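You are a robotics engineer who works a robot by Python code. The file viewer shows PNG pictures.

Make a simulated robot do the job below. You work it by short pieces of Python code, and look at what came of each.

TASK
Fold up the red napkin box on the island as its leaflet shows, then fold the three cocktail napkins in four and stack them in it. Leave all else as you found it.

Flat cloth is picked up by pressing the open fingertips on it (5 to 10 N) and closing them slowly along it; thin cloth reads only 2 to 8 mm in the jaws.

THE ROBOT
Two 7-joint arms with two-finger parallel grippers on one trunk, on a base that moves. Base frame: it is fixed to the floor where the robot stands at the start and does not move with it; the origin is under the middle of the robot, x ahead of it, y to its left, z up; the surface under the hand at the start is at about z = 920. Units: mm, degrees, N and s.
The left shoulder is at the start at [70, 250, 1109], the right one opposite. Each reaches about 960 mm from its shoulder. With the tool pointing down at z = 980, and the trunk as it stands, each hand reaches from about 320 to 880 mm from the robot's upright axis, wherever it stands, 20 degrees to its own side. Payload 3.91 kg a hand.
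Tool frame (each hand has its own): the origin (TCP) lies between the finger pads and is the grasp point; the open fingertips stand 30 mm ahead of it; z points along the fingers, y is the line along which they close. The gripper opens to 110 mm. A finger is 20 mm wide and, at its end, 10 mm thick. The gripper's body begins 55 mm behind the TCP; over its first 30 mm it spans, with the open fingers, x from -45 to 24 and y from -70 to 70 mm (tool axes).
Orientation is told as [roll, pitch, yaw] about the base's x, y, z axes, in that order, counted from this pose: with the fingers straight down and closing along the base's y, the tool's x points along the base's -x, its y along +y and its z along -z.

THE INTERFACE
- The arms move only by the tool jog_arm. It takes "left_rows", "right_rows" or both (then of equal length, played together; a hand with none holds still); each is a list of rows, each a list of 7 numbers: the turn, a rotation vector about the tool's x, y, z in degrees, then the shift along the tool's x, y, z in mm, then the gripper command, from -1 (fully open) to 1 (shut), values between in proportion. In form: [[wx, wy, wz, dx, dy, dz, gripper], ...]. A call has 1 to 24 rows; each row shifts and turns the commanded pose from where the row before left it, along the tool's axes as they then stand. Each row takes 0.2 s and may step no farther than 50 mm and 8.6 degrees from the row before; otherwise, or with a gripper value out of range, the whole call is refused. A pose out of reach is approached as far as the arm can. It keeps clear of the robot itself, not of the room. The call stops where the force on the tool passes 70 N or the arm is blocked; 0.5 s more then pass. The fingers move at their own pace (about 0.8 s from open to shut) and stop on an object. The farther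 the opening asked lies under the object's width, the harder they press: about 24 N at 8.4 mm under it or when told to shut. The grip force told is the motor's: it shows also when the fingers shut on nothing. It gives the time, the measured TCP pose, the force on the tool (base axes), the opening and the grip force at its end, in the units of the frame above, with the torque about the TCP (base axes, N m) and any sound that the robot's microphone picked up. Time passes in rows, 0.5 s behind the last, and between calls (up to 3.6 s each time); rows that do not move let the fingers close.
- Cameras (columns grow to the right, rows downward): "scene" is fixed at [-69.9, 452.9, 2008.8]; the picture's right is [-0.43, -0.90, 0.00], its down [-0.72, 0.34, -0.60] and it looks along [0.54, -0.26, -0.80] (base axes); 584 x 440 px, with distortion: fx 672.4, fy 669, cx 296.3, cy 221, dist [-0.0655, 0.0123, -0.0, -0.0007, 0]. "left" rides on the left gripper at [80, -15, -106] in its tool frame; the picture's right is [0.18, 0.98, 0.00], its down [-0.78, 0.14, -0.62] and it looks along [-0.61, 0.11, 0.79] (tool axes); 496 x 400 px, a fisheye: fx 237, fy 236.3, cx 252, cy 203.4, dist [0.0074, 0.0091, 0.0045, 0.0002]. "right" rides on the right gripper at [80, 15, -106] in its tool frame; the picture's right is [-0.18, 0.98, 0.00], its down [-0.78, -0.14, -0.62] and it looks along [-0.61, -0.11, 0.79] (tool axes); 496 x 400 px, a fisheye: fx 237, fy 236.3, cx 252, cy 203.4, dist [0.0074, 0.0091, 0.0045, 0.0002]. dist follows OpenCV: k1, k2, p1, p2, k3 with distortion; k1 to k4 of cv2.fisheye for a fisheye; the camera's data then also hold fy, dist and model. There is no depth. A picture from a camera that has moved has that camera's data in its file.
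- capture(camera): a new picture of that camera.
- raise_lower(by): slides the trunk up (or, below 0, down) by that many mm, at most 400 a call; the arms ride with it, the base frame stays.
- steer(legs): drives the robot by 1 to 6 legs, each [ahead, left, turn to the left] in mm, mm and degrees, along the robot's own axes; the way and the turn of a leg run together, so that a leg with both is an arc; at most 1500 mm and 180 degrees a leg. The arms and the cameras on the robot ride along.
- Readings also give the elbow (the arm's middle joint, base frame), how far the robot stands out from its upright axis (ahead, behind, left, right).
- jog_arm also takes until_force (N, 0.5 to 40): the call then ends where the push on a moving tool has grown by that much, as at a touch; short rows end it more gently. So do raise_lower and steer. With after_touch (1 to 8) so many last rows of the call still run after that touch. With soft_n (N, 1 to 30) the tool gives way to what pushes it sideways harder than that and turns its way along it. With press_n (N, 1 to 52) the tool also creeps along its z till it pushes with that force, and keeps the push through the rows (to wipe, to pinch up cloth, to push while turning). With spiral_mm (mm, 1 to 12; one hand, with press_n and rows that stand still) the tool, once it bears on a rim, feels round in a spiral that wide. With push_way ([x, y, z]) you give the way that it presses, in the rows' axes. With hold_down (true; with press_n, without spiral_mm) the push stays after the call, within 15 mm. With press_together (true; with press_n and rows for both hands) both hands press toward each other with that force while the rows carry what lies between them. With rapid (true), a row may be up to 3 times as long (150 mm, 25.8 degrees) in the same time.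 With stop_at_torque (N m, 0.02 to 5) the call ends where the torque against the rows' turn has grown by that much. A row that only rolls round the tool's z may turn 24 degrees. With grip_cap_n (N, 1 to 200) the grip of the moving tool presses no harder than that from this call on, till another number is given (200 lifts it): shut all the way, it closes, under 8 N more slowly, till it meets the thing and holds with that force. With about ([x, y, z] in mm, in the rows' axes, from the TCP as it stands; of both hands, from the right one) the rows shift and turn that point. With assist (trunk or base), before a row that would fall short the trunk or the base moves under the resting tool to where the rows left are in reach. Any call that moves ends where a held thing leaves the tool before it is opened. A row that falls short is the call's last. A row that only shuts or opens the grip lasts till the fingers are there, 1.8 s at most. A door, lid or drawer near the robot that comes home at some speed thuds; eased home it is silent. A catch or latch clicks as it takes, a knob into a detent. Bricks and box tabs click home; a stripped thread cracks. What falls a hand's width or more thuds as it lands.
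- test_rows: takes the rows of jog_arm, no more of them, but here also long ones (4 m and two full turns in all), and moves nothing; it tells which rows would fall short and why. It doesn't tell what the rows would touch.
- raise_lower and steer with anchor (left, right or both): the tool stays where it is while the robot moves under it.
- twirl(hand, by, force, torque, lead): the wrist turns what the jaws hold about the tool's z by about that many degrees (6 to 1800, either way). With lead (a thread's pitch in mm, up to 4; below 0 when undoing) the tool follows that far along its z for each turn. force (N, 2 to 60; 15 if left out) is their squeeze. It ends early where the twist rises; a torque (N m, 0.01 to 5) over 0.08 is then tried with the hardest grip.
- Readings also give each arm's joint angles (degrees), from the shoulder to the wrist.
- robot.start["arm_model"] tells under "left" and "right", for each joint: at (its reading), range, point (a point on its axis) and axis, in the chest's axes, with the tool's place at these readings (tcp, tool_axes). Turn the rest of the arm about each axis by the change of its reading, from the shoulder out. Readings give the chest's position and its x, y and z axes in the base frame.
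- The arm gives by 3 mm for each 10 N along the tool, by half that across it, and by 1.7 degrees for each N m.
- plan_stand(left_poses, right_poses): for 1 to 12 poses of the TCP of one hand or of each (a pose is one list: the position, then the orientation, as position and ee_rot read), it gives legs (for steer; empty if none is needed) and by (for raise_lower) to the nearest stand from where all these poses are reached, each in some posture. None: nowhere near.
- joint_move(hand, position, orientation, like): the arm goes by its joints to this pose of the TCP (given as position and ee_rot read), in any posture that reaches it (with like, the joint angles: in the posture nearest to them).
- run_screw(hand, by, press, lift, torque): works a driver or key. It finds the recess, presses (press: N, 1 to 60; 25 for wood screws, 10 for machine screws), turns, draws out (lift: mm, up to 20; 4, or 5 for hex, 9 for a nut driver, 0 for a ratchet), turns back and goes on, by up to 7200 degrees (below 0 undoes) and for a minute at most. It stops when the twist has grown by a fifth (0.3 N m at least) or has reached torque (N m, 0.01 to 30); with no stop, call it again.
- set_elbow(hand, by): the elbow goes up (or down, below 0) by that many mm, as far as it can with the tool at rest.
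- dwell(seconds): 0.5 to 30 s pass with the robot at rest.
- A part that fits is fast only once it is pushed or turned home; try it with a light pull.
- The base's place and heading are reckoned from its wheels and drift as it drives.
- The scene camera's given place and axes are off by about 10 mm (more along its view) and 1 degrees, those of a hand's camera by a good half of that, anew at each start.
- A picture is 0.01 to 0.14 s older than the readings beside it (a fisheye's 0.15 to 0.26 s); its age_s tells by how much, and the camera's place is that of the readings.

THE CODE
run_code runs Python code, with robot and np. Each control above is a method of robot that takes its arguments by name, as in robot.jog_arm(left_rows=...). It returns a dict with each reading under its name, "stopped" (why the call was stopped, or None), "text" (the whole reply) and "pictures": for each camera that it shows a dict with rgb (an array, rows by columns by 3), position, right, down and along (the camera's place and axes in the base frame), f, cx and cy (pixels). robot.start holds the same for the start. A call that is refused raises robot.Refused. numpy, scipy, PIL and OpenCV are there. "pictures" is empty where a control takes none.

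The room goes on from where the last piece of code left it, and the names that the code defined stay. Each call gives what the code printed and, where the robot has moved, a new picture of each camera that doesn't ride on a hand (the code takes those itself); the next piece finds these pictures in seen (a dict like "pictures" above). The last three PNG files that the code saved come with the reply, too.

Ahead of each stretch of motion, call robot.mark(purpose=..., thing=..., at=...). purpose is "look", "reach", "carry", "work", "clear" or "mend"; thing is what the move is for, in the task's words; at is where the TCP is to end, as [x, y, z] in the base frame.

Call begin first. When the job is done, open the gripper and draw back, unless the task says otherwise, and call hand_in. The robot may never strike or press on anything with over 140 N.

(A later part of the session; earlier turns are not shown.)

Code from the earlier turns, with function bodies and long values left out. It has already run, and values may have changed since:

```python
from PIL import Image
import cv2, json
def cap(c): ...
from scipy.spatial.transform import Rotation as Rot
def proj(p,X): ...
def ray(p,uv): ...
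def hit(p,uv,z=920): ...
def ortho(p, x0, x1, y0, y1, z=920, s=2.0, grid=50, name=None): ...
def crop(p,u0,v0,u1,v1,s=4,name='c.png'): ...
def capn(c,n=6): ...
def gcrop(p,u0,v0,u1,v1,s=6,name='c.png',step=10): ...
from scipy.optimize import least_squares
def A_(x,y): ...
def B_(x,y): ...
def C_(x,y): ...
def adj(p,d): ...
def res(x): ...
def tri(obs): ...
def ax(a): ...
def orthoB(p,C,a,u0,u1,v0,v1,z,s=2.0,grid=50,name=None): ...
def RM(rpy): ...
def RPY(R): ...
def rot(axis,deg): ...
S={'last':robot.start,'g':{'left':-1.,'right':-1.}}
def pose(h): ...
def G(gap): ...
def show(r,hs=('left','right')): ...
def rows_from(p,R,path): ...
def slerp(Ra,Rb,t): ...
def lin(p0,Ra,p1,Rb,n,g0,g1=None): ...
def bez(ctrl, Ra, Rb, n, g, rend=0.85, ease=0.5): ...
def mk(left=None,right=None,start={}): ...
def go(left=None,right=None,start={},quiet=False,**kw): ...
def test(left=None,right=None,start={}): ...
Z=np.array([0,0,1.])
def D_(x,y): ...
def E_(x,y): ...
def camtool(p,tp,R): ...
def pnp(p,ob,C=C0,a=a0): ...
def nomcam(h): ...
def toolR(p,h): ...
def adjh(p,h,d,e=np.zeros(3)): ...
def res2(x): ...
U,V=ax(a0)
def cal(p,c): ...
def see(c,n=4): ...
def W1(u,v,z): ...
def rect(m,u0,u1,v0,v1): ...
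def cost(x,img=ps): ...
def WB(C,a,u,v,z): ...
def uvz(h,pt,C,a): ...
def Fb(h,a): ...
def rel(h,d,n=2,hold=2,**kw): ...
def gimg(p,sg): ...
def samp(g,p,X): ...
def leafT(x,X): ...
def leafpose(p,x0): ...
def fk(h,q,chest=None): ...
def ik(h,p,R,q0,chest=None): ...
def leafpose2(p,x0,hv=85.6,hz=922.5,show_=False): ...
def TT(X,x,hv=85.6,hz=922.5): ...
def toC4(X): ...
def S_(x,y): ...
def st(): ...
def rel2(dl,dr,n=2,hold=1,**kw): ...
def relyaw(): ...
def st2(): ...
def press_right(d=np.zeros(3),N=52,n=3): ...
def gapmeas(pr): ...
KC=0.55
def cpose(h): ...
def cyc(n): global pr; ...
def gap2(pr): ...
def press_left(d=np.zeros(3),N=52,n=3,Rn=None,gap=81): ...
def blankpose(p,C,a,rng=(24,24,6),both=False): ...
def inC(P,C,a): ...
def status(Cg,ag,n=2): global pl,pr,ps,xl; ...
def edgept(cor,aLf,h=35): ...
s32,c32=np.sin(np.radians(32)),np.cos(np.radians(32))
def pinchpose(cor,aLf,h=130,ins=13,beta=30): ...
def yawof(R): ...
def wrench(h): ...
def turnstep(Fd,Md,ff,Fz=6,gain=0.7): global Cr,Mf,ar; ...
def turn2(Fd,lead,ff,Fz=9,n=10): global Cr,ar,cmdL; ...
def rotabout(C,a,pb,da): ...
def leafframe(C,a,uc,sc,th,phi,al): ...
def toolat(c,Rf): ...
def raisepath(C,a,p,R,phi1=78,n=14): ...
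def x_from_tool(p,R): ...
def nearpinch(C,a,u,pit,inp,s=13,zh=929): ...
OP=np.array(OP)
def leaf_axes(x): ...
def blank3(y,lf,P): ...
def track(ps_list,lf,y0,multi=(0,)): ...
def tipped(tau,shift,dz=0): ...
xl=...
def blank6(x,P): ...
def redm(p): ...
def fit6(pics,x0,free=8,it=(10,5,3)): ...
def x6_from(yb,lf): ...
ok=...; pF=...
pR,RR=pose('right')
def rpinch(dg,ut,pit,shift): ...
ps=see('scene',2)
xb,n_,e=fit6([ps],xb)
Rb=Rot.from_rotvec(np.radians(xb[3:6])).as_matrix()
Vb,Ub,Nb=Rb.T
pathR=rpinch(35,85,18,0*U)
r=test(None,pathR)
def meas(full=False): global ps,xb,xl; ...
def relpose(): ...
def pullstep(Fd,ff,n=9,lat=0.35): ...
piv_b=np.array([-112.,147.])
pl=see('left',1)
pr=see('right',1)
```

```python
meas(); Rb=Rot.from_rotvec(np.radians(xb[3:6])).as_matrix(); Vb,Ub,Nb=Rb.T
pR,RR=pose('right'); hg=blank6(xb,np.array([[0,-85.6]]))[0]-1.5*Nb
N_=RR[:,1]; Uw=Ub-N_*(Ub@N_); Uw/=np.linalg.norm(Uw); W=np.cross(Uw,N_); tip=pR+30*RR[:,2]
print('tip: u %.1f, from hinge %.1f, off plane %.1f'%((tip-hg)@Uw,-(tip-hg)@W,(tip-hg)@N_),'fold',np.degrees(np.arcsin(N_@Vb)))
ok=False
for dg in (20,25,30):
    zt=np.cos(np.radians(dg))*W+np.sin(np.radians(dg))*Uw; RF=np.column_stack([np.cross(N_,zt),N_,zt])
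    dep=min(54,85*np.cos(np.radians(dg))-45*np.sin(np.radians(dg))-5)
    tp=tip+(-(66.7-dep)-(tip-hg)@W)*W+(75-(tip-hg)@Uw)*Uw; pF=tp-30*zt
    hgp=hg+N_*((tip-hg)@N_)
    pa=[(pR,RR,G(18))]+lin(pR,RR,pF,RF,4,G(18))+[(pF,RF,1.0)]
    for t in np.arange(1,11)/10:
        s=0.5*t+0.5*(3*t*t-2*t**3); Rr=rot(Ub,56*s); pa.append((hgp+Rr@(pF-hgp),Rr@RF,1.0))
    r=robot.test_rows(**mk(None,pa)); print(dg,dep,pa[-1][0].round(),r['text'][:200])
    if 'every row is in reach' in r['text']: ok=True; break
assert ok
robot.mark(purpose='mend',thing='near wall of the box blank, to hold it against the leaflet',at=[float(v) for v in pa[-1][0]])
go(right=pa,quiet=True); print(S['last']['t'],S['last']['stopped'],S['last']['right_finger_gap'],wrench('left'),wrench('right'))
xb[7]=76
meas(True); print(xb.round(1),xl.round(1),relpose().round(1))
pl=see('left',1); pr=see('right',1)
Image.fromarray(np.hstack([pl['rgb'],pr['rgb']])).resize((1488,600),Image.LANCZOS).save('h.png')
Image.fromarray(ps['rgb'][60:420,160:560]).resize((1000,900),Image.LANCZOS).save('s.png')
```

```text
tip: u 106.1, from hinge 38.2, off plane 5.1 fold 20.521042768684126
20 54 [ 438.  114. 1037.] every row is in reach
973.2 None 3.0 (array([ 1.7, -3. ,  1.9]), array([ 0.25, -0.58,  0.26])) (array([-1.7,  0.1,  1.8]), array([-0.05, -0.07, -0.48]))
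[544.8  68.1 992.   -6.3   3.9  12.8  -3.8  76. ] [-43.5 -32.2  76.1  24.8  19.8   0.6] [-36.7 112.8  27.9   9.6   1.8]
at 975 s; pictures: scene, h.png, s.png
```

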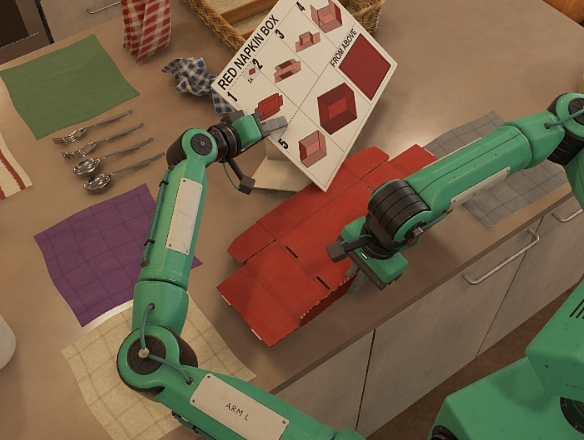

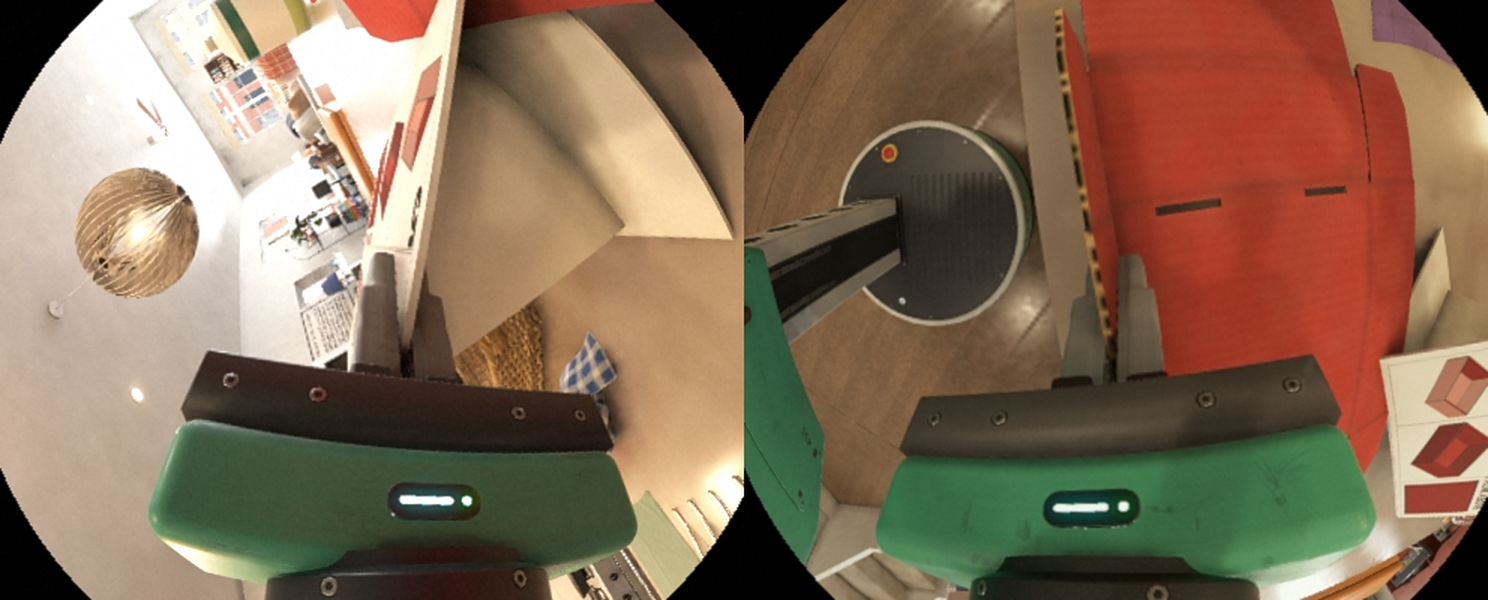

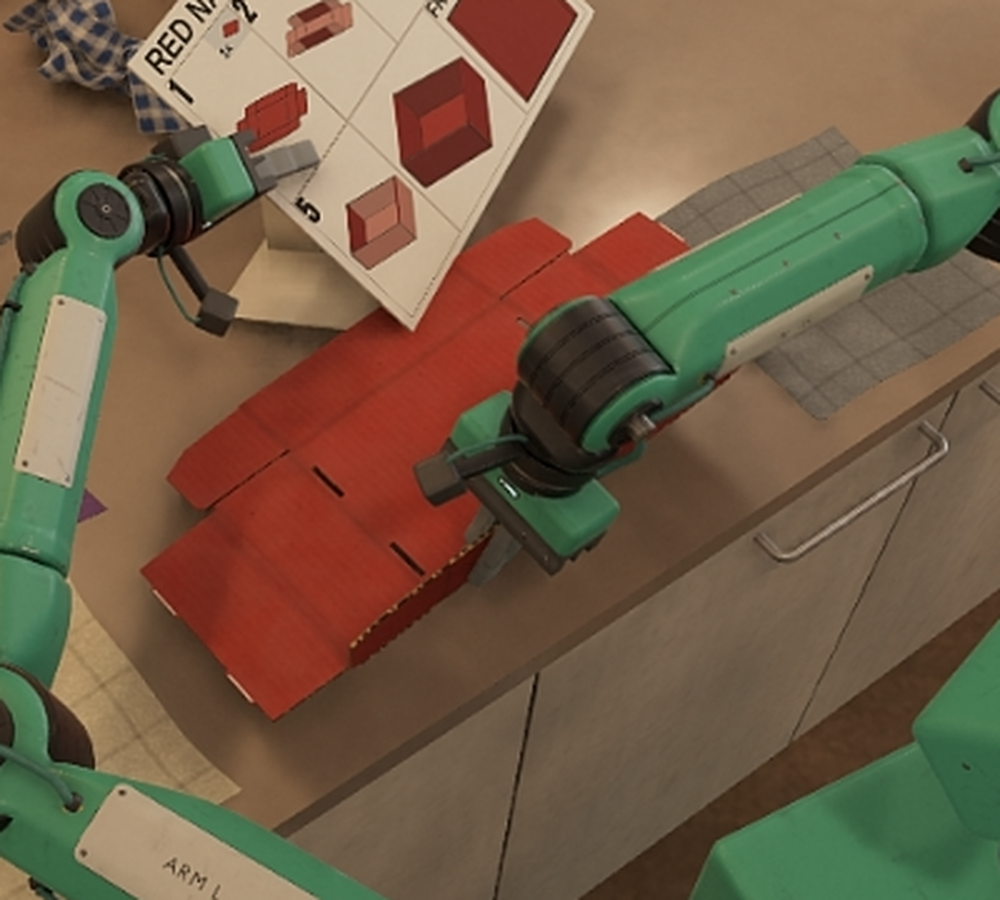

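```python
def pinch_on_card():
    c,UL,VL,ZL=leaf_axes(xl); up=s32*VL+c32*ZL; p,R=pose('left'); cam=ps['position']
    q=p-9*ax(10)[1]-c; return np.array([q@UL,q@up,q@(c32*VL-s32*ZL),np.degrees(np.arctan2(-R[:,2]@up,-R[:,2]@UL))])
def pullstep(Fd,ff,n=10,lat=0.3):
    global piv_b
    p,R=pose('left'); F,Mo=wrench('left'); q,Rq=pose('right'); H=q+40*Rq[:,2]; Nb=Rot.from_rotvec(np.radians(xb[3:6])).as_matrix()[:,2]
    d=p-H; d/=np.linalg.norm(d); er=F-(-Fd*d-1.5*Z); ea=(er@d)*d
    pv=blank6(xb,np.array([piv_b]))[0]; Rr=rot(Nb,ff+1e-9)
    dp=KC*(0.9*ea+lat*(er-ea))+(Rr@(p-pv)+pv-p)
    if np.linalg.norm(dp)>8: dp*=8/np.linalg.norm(dp)
    go(left=lin(p,R,p+dp,Rr@R,n,1.0)+[(p+dp,Rr@R,1.0)]*3,quiet=True); meas(True); rp=relpose()
    F,Mo=wrench('left'); Fr,Mr=wrench('right'); Rb=Rot.from_rotvec(np.radians(xb[3:6])).as_matrix(); Hb=Rb.T@(q+30*Rq[:,2]-xb[:3])
    print(S['last']['t'],'rel',rp.round(1),'blank',xb[:7].round(),'leaf',xl[:5].round(),'pinch',pinch_on_card().round(),'F',F.round(),S['last']['left_finger_gap'],'| R',Hb[[1,0,2]].round(),Fr.round(),S['last']['right_finger_gap'],S['last']['stopped'],flush=True)
    return rp
robot.mark(purpose='mend',thing='leaflet clamped on the box blank',at=[float(v) for v in pose('left')[0]])
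print(pinch_on_card().round())
ff=-1.2; th=relpose()[2]
for i in range(8):
    rp=pullstep(10,ff); ff=float(np.clip(0.5*ff+0.5*(rp[2]-th)-0.15,-3,0)); th=rp[2]; pc_=pinch_on_card()
    if S['last']['stopped'] or xb[6]<-18 or pc_[1]>250 or pc_[0]>0 or th<6: break
pl=see('left',1); pr=see('right',1)
Image.fromarray(np.hstack([pl['rgb'],pr['rgb']])).resize((1488,600),Image.LANCZOS).save('h.png')
Image.fromarray(ps['rgb'][30:390,160:560]).resize((1000,900),Image.LANCZOS).save('s.png')
```

```text
[-36. 157.   9.  28.]
978.3 rel [-33.7 114.5  26.1  10.3   2. ] blank [547.  64. 993.  -6.   2.  13.  -6.] leaf [-44. -30.  80.  23.  21.] pinch [-38. 157.  10.  28.] F [-3. -1. -4.] 2.9 | R [ 79. -92.  16.] [ 4. -1.  2.] 2.7 None
983.3 rel [-30.5 118.   23.2  12.2   1.9] blank [549.  62. 992.  -5.   1.  14.  -6.] leaf [-42. -25.  80.  21.  21.] pinch [-38. 158.  10.  28.] F [-3. -1. -4.] 2.6 | R [ 82. -92.  18.] [ 4. -1.  2.] 2.1 None
988.1 rel [-27.1 122.   20.1  13.7   1.7] blank [549.  59. 992.  -3.   1.  14.  -4.] leaf [-40. -21.  79.  19.  20.] pinch [-39. 160.  10.  27.] F [-2. -2. -3.] 3.0 | R [ 86. -91.  17.] [ 2. -1.  2.] 3.0 None
993.2 rel [-24.5 125.6  17.3  15.6   1.9] blank [550.  58. 991.  -3.   2.  14.  -2.] leaf [-38. -18.  81.  16.  21.] pinch [-40. 161.  12.  27.] F [-2. -1. -3.] 2.2 | R [ 88. -92.  16.] [ 4. -1.  2.] 3.0 None
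998.2 rel [-21.2 130.6  13.4  18.6   1.6] blank [549.  57. 993.  -2.   3.  15.   2.] leaf [-35. -14.  81.  13.  20.] pinch [-41. 163.  13.  27.] F [-2. -2. -2.] 3.0 | R [ 90. -90.  11.] [ 3. -1.  1.] 2.9 None
1003.2 rel [-16.7 135.4   9.9  20.2   1.5] blank [549.  55. 993.  -1.   4.  15.   4.] leaf [-32.  -9.  82.   9.  20.] pinch [-42. 164.  14.  27.] F [-1. -2. -2.] 2.9 | R [ 92. -90.   8.] [ 3. -1.  1.] 3.0 None
1007.9 rel [ -8.8 143.6   4.5  23.7   1.3] blank [545.  56. 988.   0.  -0.  15.   4.] leaf [-24.  -2.  82.   5.  19.] pinch [-42. 166.  15.  25.] F [ 1. -2. -1.] 3.4 | R [ 91. -84.  18.] [ 1. -1.  1.] 2.9 None
at 1010 s; pictures: scene, h.png, s.png
```

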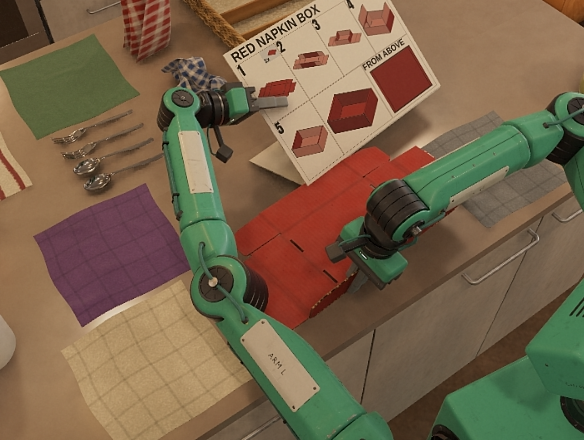

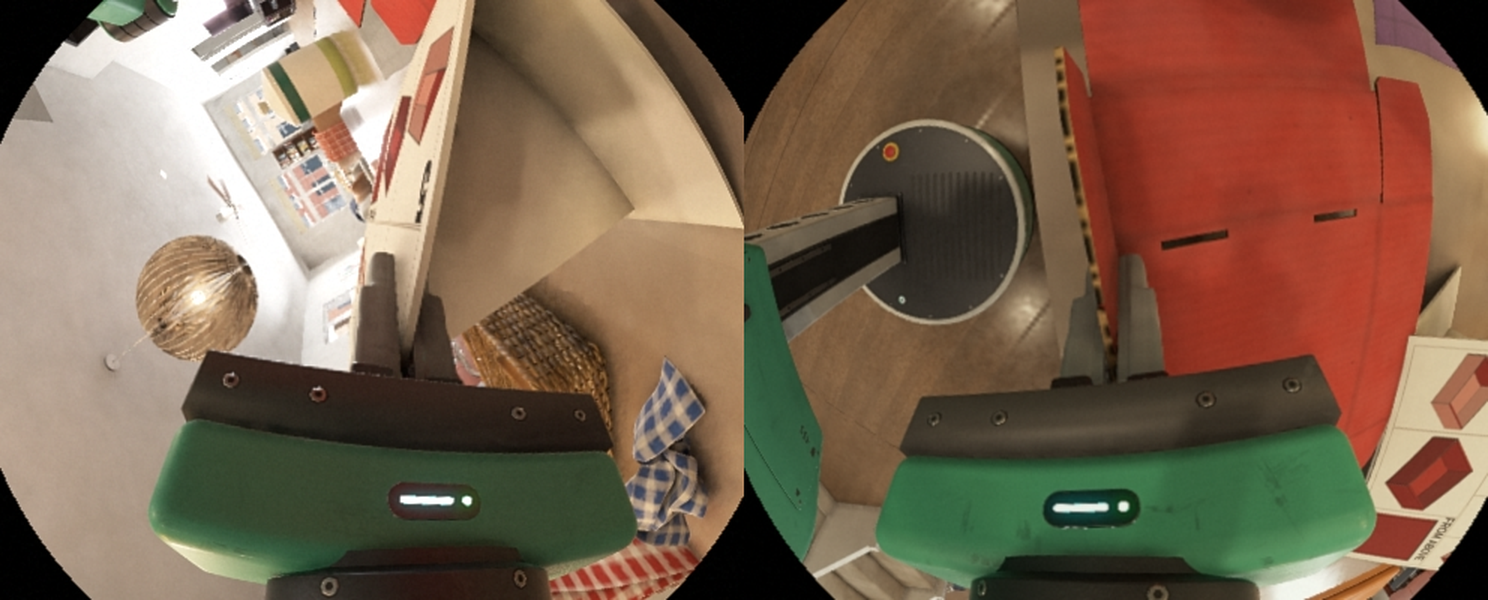

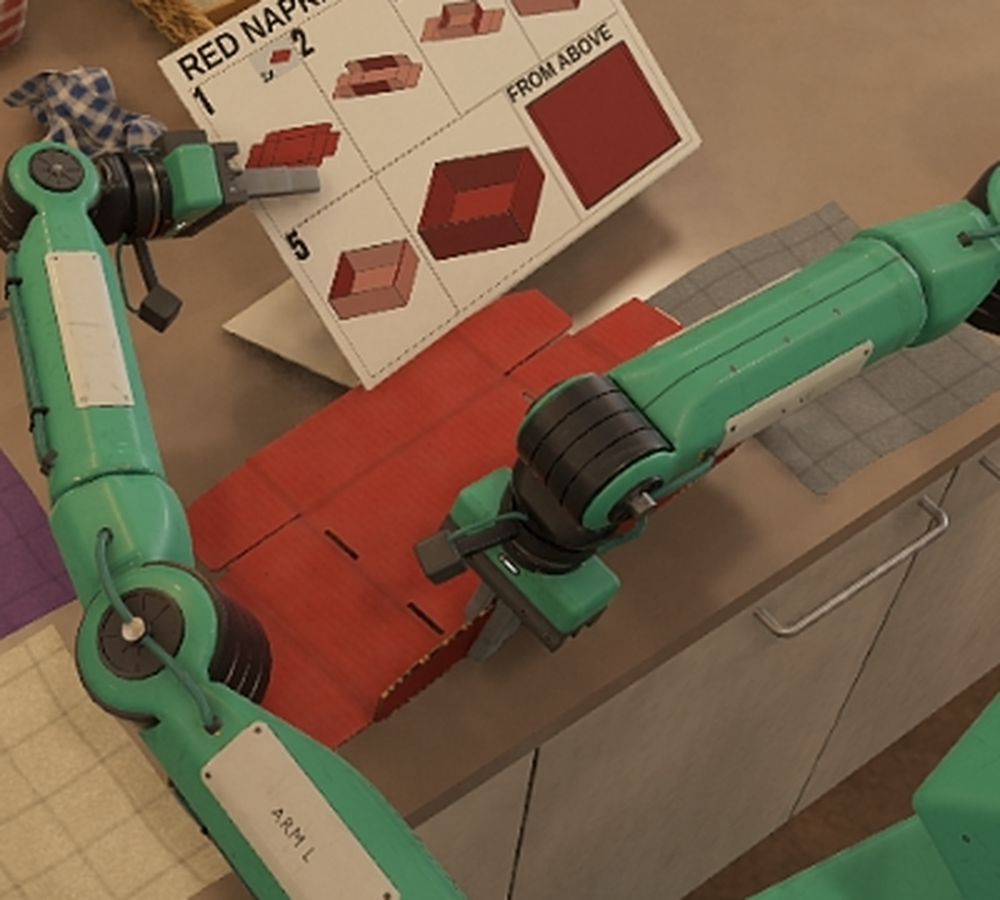

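```python
for i in range(3):
    rp=pullstep(10,[-2.5,-1.5,0][i],n=7)
    if S['last']['stopped'] or rp[1]>165: break
for i in range(2):
    S['last']=robot.dwell(seconds=0.5); r=S['last']; print(r['t'],r['left_contact_force'],r['left_moment'],r['left_finger_gap'],r['right_contact_force'],r['right_moment'])
pl=see('left',1); pr=see('right',1)
Image.fromarray(np.hstack([pl['rgb'],pr['rgb']])).resize((1488,600),Image.LANCZOS).save('h.png')
Image.fromarray(ps['rgb'][30:390,160:560]).resize((1000,900),Image.LANCZOS).save('s.png')
```

```text
1014.3 rel [-15.6 146.9   3.8  20.6   2.1] blank [571.  48. 963.  -1.   4.  15.   4.] leaf [-27.   1.  84.   3.  20.] pinch [-42. 167.  16.  25.] F [-2. -1. -2.] 3.0 | R [ 104. -111.   38.] [ 3. -1.  1.] 2.9 None
1018.7 rel [ -2.5 151.    4.3  13.4   3.5] blank [ 541.   56. 1016.   -4.    9.   13.    4.] leaf [-25.   3.  81.   2.  19.] pinch [-42. 167.  16.  25.] F [ 1. -2. -2.] 3.4 | R [ 88. -80. -19.] [ 0. -1.  1.] 2.7 None
1023.3 rel [-288.8  152.1 -115.   -35.5  -46.7] blank [ 626. -206. 1000.   85.   20.   80.    4.] leaf [-24.   4.  80.   1.  18.] pinch [-41. 167.  16.  24.] F [ 1. -2. -2.] 3.5 | R [ -64.  204. -310.] [ 1. -1.  1.] 2.9 None
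1025.8 [1.3, -1.5, -1.5] [-0.31, -0.38, -0.61] 3.8 [0.3, -1.7, 1.6] [0.27, -0.16, -0.43]
1026.3 [1.9, -2.9, -1.0] [0.54, -0.42, -0.58] 3.8 [-0.3, -0.4, 1.2] [-0.3, 0.04, -0.19]
at 1026 s; pictures: scene, h.png, s.png
```

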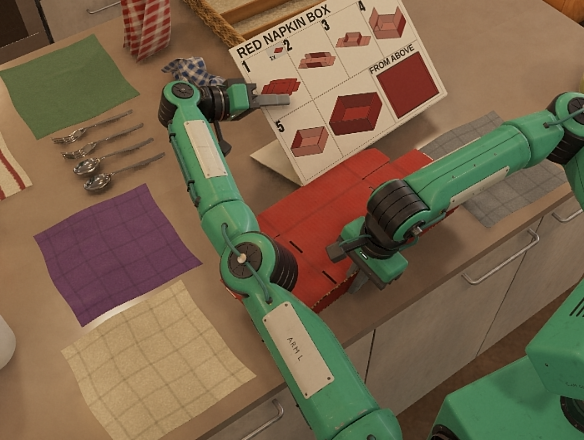

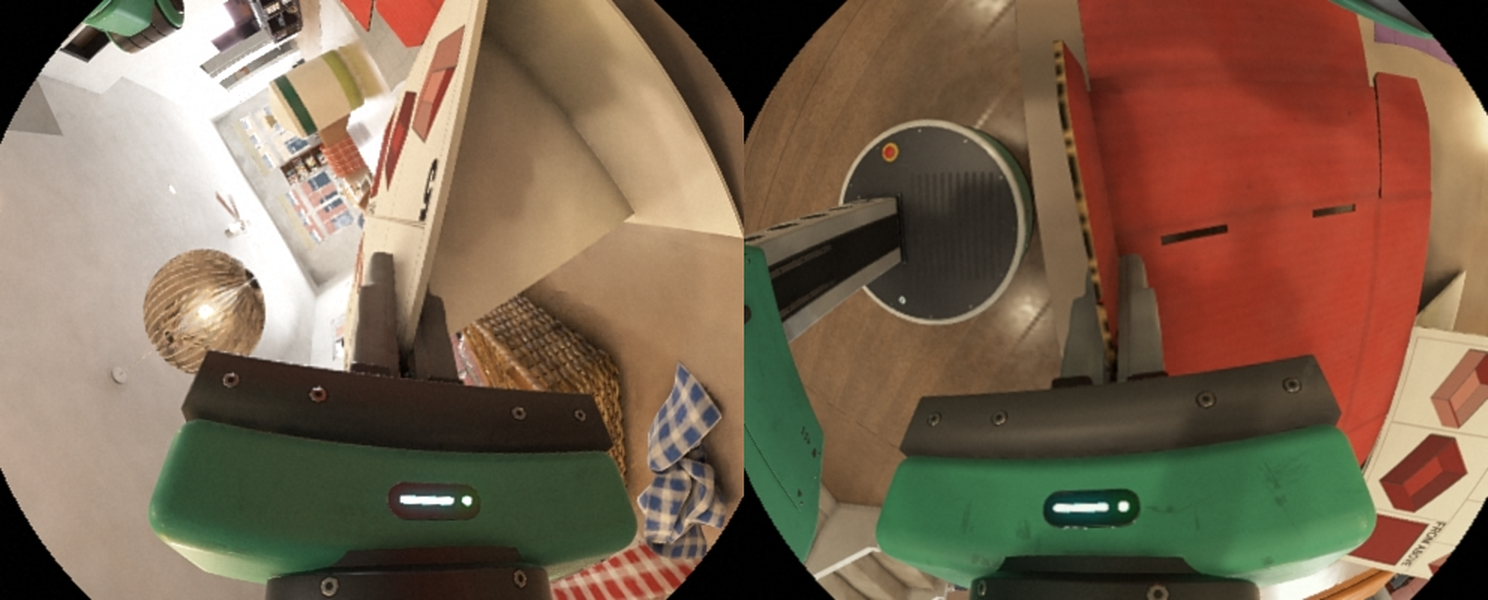

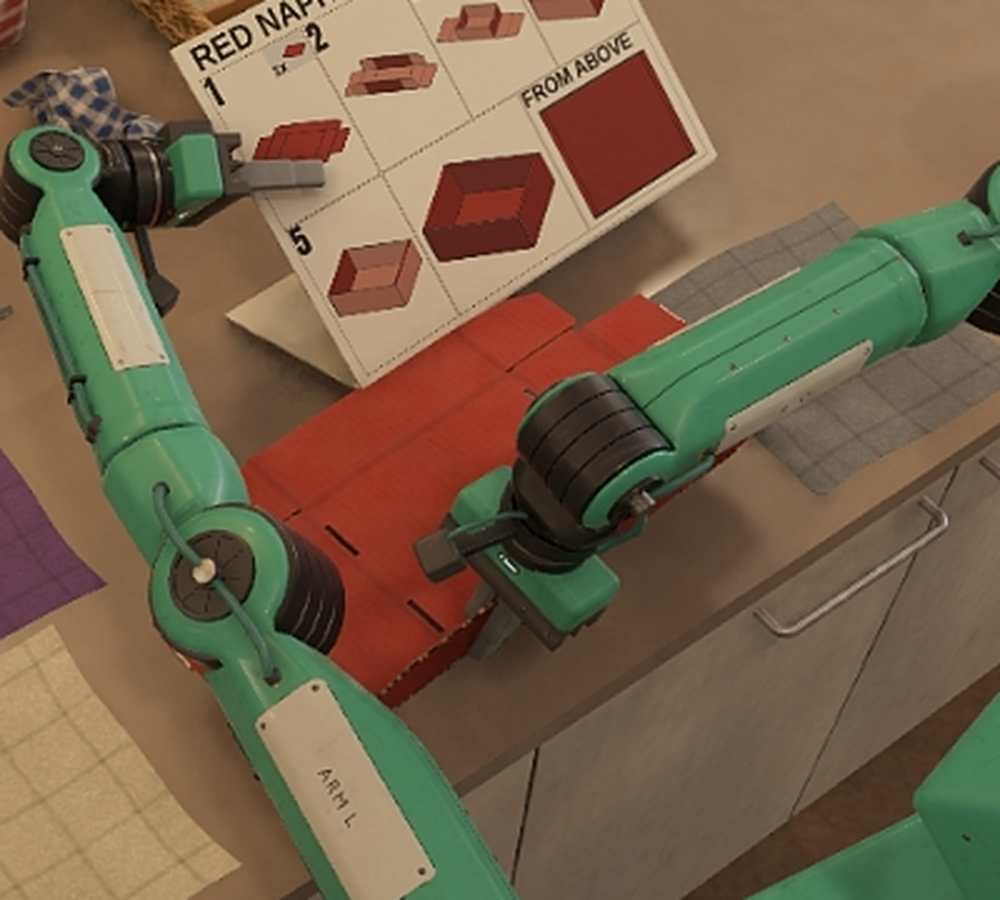

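```python
print(S['last']['left_joint angles'],S['last']['left_position'])
Ub,Vb=ax(15.5)
robot.mark(purpose='mend',thing='box blank, off the leaflet',at=[float(v) for v in pose('right')[0]-30*Vb])
for i in range(4):
    q,Rq=pose('right'); Fr,Mr=wrench('right'); step=float(np.clip(KC*2*(11-Fr@Vb),0,9)); d=-step*(0.97*Vb+0.15*Z-0.15*Ub)
    go(right=lin(q,Rq,q+d,Rq,8,1.0)+[(q+d,Rq,1.0)]*6,quiet=True); r=S['last']
    print(r['t'],round(step,1),r['right_position'],wrench('right'),r['right_finger_gap'],'| L',r['left_position'],wrench('left'),r['left_finger_gap'],r['stopped'])
    if r['stopped']: break
ps=see('scene',2); pl=see('left',1); pr=see('right',1)
Image.fromarray(np.hstack([pl['rgb'],pr['rgb']])).resize((1488,600),Image.LANCZOS).save('h.png')
Image.fromarray(ps['rgb'][30:390,160:560]).resize((1000,900),Image.LANCZOS).save('s.png')
```

```text
[91.1, 6.1, -62.4, 10.2, 136.8, -91.8, -31.0] [834.2, 91.5, 1098.2]
1030.6 9.0 [428.3, 112.8, 1035.0] (array([ 0.33, -0.02,  0.64]), array([-0.04, -0.06, -0.02])) 2.6 | L [834.4, 91.5, 1099.0] (array([ 0.83, -1.95,  0.69]), array([-0.55, -0.28, -0.6 ])) 2.9 None
1033.6 9.0 [419.4, 112.4, 1034.4] (array([0.16, 0.02, 0.55]), array([-0.06, -0.09, -0.03])) 2.6 | L [834.4, 91.2, 1098.8] (array([ 1.42, -2.43, -1.26]), array([ 0.12, -0.11, -0.4 ])) 2.9 None
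1036.5 9.0 [410.7, 110.6, 1033.3] (array([0.2 , 0.  , 0.62]), array([ 0.01, -0.04,  0.01])) 2.6 | L [834.4, 91.2, 1098.8] (array([ 1.47, -2.54, -1.31]), array([ 0.11, -0.12, -0.4 ])) 2.9 None
1039.4 9.0 [401.9, 110.8, 1032.5] (array([ 0.5 , -0.39,  0.5 ]), array([ 0.01, -0.03, -0.01])) 2.6 | L [834.5, 91.2, 1098.8] (array([ 1.48, -2.61, -1.3 ]), array([ 0.11, -0.12, -0.41])) 2.9 None
at 1039 s; pictures: scene, h.png, s.png
```

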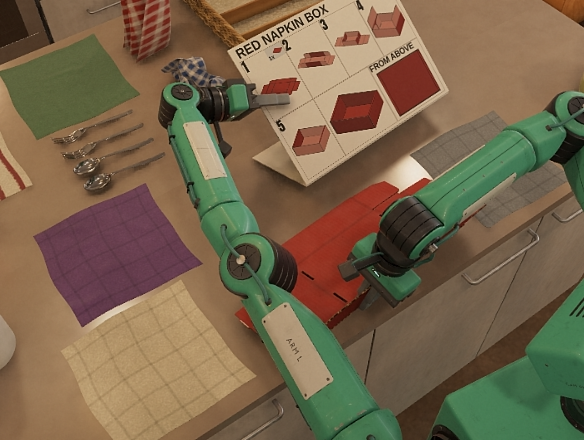

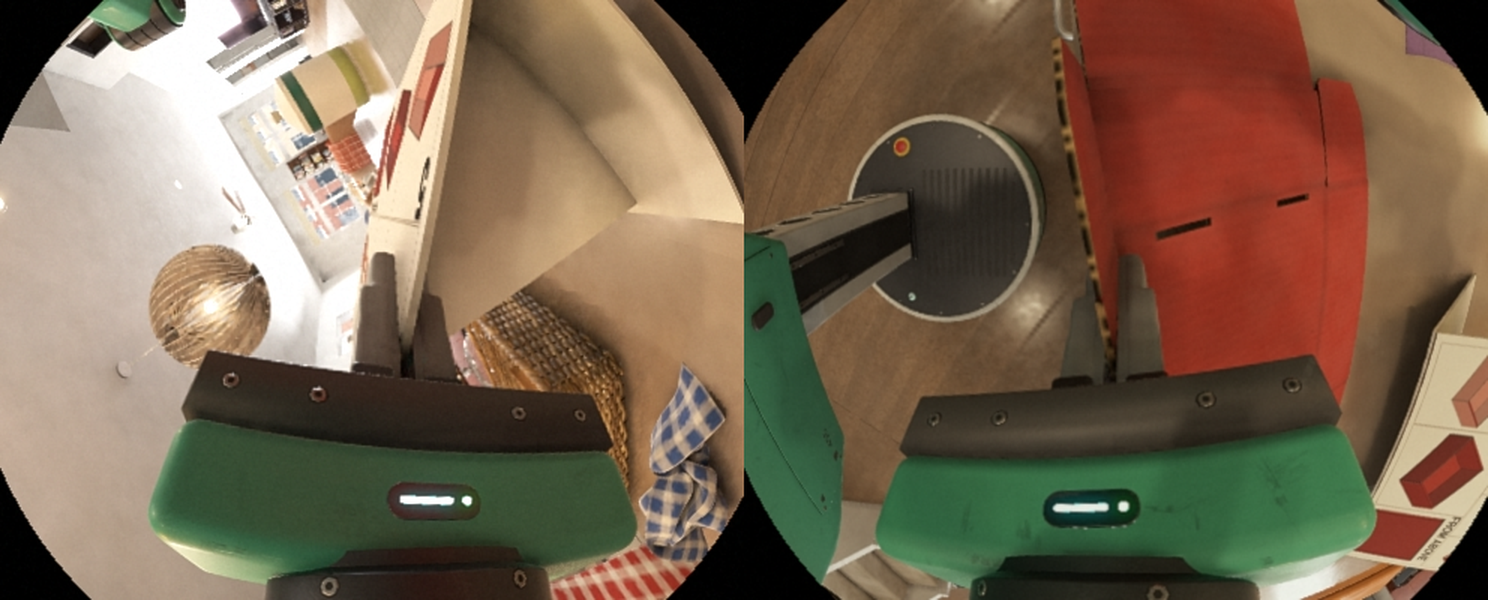

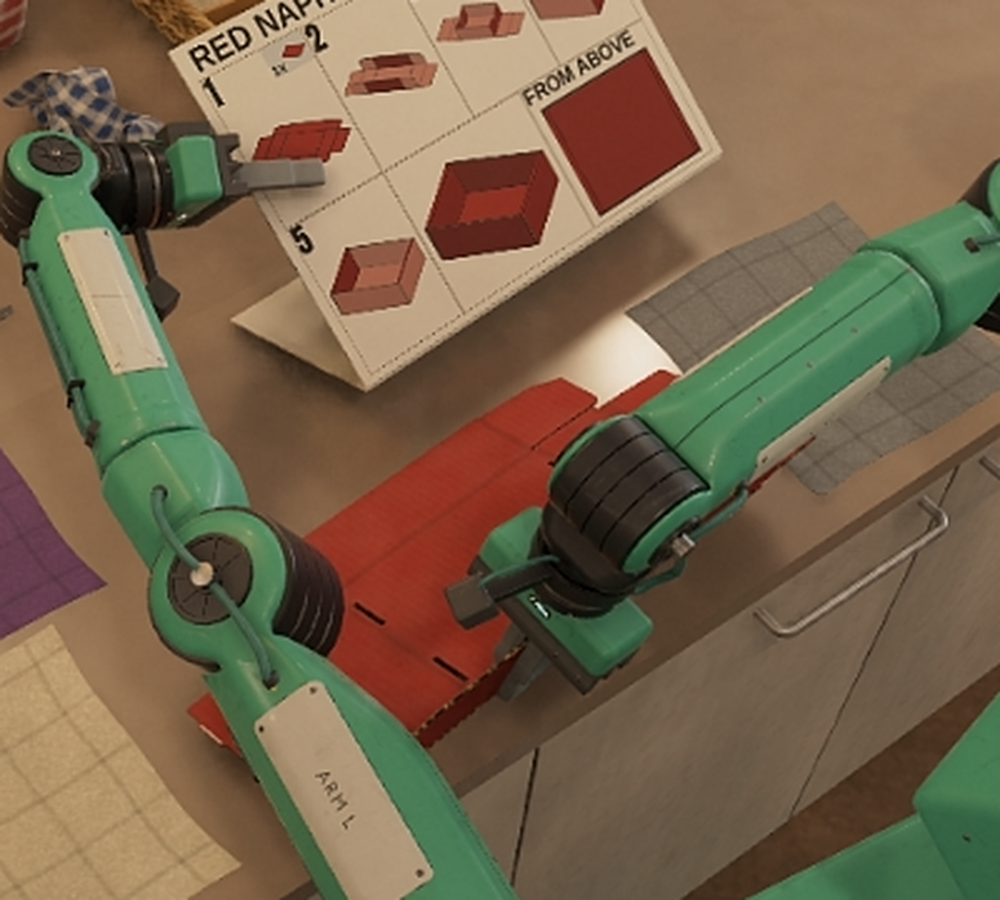

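```python
ps=see('scene',4); pr=see('right',4); pl=see('left',3)
xl,e=leafpose(ps,xl); print(xl.round(1),e,pinch_on_card().round(1))
q,Rq=pose('right'); print(q,RPY(Rq),S['last']['right_joint angles'])
x0=np.array([513,53,985,3,3,14,3,80.])
def blank_from_right(u_tip=90,dep=54,dg=22,fold=80,be=3):
    N_=Rq[:,1]; W=np.cos(np.radians(dg))*Rq[:,2]-np.sin(np.radians(dg))*Rq[:,0]; Uw=np.cross(N_,W); f=np.radians(fold)
    Vb=np.cos(f)*W+np.sin(f)*N_; Nb=np.cross(Vb,Uw); hg=q+30*Rq[:,2]+(66.7-dep)*W-u_tip*Uw
    return np.r_[hg+85.6*Vb,np.degrees(Rot.from_matrix(np.column_stack([Vb,Uw,Nb])).as_rotvec()),be,fold]
x0=blank_from_right(dg=27); print(x0.round(1))
ims=[]
for p in (pr,ps):
    im=cv2.resize(p['rgb'],None,fx=2,fy=2,interpolation=cv2.INTER_CUBIC)[:800]
    for qq in proj(p,blank6(x0,np.vstack([OP,[(s*100.7,v) for s in (-1,1) for v in (-63,-45,-28,28,45,63)]]))): cv2.circle(im,(int(qq[0]*2),int(qq[1]*2)),1,(0,255,255),-1)
    ims.append(im)
Image.fromarray(np.hstack([ims[0],ims[1][:,300:]])).save('h.png')
```

```text
[-23.7  -0.7  85.7   1.3  20.3   1.4] 0.07545645062952777 [-42.  167.8  17.   23.7]
[ 401.9  110.8 1032.5] [  8.8  12.5 -73.1] [102.6, 9.9, -84.1, 114.0, -84.1, 79.5, -0.3]
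[ 509.9   49.2 1011.8  -14.3   -0.5   12.6    3.    80. ]
at 1039 s; pictures: h.png
```

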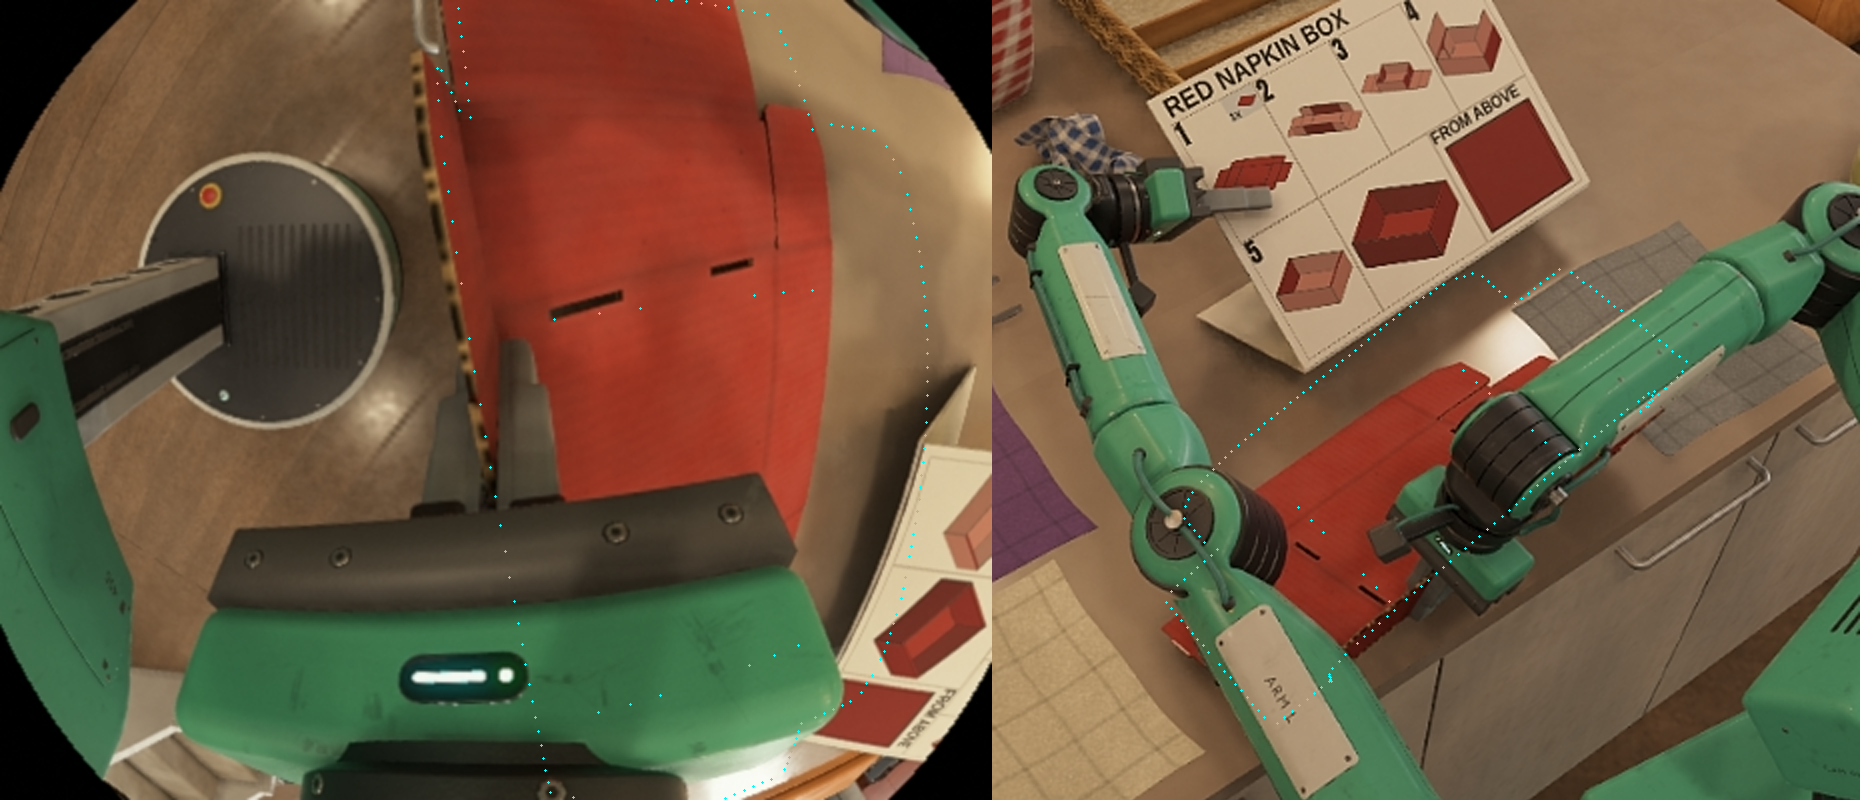

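```python
Pr=np.array([(100.7,-63),(100.7,-28),(100.7,28),(100.7,63),(104.8,86.8),(105,152.3),(185,90)]); ur=np.array([(552,317),(622,296),(711,271),(752,262),(777,247),(831,243),(767,105)])/2
Ps=np.array([(100.7,63),(100.7,28),(100.7,-28),(100.7,-63),(246.7,80)]); us=np.array([(1296,543),(1320,560),(1358,586),(1384,604),(1162,627)],float); us=np.c_[(us[:,0]-992)/2+150,us[:,1]/2]
s=least_squares(lambda y:np.r_[(proj(pr,blank6(y,Pr))-ur).ravel(),(proj(ps,blank6(y,Ps))-us).ravel(),0.1*(y[6:]-[3,70])],np.array([500,50,970,0,12,14,3,70.]),loss='soft_l1'); print(s.x.round(1),np.abs(s.fun).max())
xb,n_,e=fit6([ps,pr],s.x,it=(6,4,3)); print(xb.round(1),n_,e)
print(blank6(xb,np.array([[90,-85.6],[90,152.],[-158,147],[-247,80],[247,80],[247,-80],[-247,-80]])).round())
Rb=Rot.from_rotvec(np.radians(xb[3:6])).as_matrix(); print('tool axes in box',(Rb.T@Rq).round(2),'tip',(Rb.T@(q+30*Rq[:,2]-xb[:3]))[[1,0,2]], 'fold by hand',np.degrees(np.arctan2(Rq[:,1]@Rb[:,0],Rq[:,1]@Rb[:,2])))
ims=[]
for p in (pr,ps):
    im=cv2.resize(p['rgb'],None,fx=2,fy=2,interpolation=cv2.INTER_CUBIC)[:800]
    for qq in proj(p,blank6(xb,np.vstack([OP,[(s*100.7,v) for s in (-1,1) for v in (-63,-45,-28,28,45,63)]]))): cv2.circle(im,(int(qq[0]*2),int(qq[1]*2)),1,(0,255,255),-1)
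    ims.append(im)
Image.fromarray(np.hstack([ims[0],ims[1][:,300:]])).save('h.png')
```

```text
[511.8  51.1 964.4  -2.7  18.4  15.9   1.5  70. ] 3.1303779214998855
[509.1  52.6 959.7  -2.8  16.9  15.3   1.9  70. ] [13, 17] 0.141905940742823
[[ 406.  118.  984.]
 [ 626.  178.  916.]
 [ 687.  -62.  920.]
 [ 649. -165.  938.]
 [ 517.  311.  934.]
 [ 369.  270.  981.]
 [ 501. -206.  985.]]
tool axes in box [[-0.09  0.9   0.42]
 [ 0.97 -0.01  0.23]
 [ 0.21  0.43 -0.88]] tip [ 90.87 -92.8   18.27] fold by hand 64.37495238877811
at 1039 s; pictures: h.png
```

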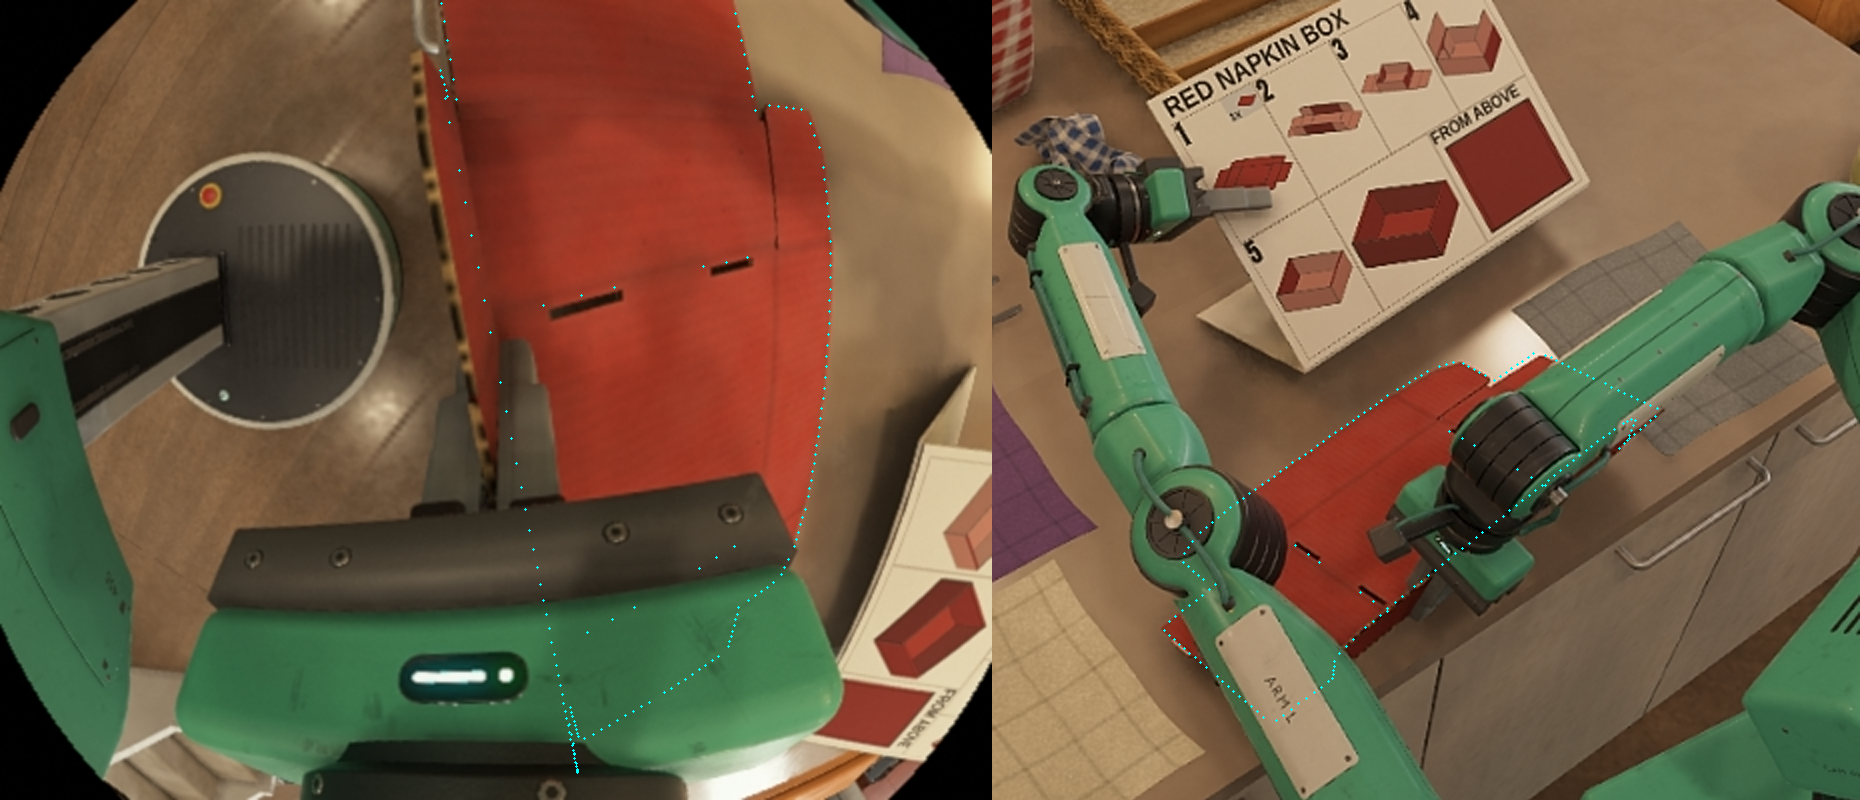

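```python
def leaf_to(xt,xn,corr=True):
    # tool pose that takes the leaflet from xn to xt
    c,UL,VL,ZL=leaf_axes(xn); p,R=pose('left'); off=9*ax(10)[1]
    if corr:
        ry=c-ps['position']; ry/=np.linalg.norm(ry); n=c32*VL-s32*ZL; c=c+ry*(((p-off-c)@n-2)/(ry@n))
    c2,U2,V2,Z2=leaf_axes(xt); T=np.column_stack([V2,U2,Z2])@np.column_stack([VL,UL,ZL]).T
    return c2+off+T@(p-off-c),T@R
pL,RL=pose('left'); p1,R1=leaf_to([0,3,10,0,0,0],xl); print(p1,RPY(R1))
pa=bez([pL,0.5*(pL+p1)+12*Z,p1],RL,R1,9,1.0,rend=0.9)
r=test(pa); assert 'every row' in r['text']
robot.mark(purpose='carry',thing='leaflet, back to its place',at=[float(v) for v in p1-10*Z])
go(pa,quiet=True); print(S['last']['t'],wrench('left'))
ps=see('scene',3); xl,e=leafpose(ps,[0,3,10,0,0,0]); print(xl.round(1),e,pinch_on_card().round(1))
p,R=pose('left'); p2,R2=leaf_to([0,3,-1.5,0,0,0],xl,corr=False); print(p2-p,np.degrees(Rot.from_matrix(R2@R.T).as_rotvec()))
if np.linalg.norm(p2-p)<30:
    go(lin(p,R,p2,R2,3,1.0),quiet=True); print(S['last']['t'],wrench('left'))
ps=see('scene',3); xl,e=leafpose(ps,[0,3,0,0,0,0]); print(xl.round(1),e)
pl=see('left',2)
Image.fromarray(pl['rgb']).resize((868,700),Image.LANCZOS).save('h.png')
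Image.fromarray(ps['rgb'][30:390,160:560]).resize((1000,900),Image.LANCZOS).save('s.png')
```

```text
[ 779.21  108.22 1077.45] [-56.93 -52.36 -25.31]
every row is in reach
1042.3 (array([ 2.2, -1.8, -1.1]), array([ 0.05, -0.26, -0.13]))
[ 1.7  4.1 10.1 -0.4  0.6  1.1] 0.06476621699608383 [-31.3 168.8  -2.4  23.5]
[ -2.63   0.85 -10.14] [-0.87 -0.83  0.36]
1043.1 (array([ 3. , -1.4,  4.3]), array([ 0.01, -0.37, -0.17]))
[-0.2  4.2 -0.3 -0.4  0.1  0. ] 0.06325341138669982
at 1043 s; pictures: scene, h.png, s.png
```

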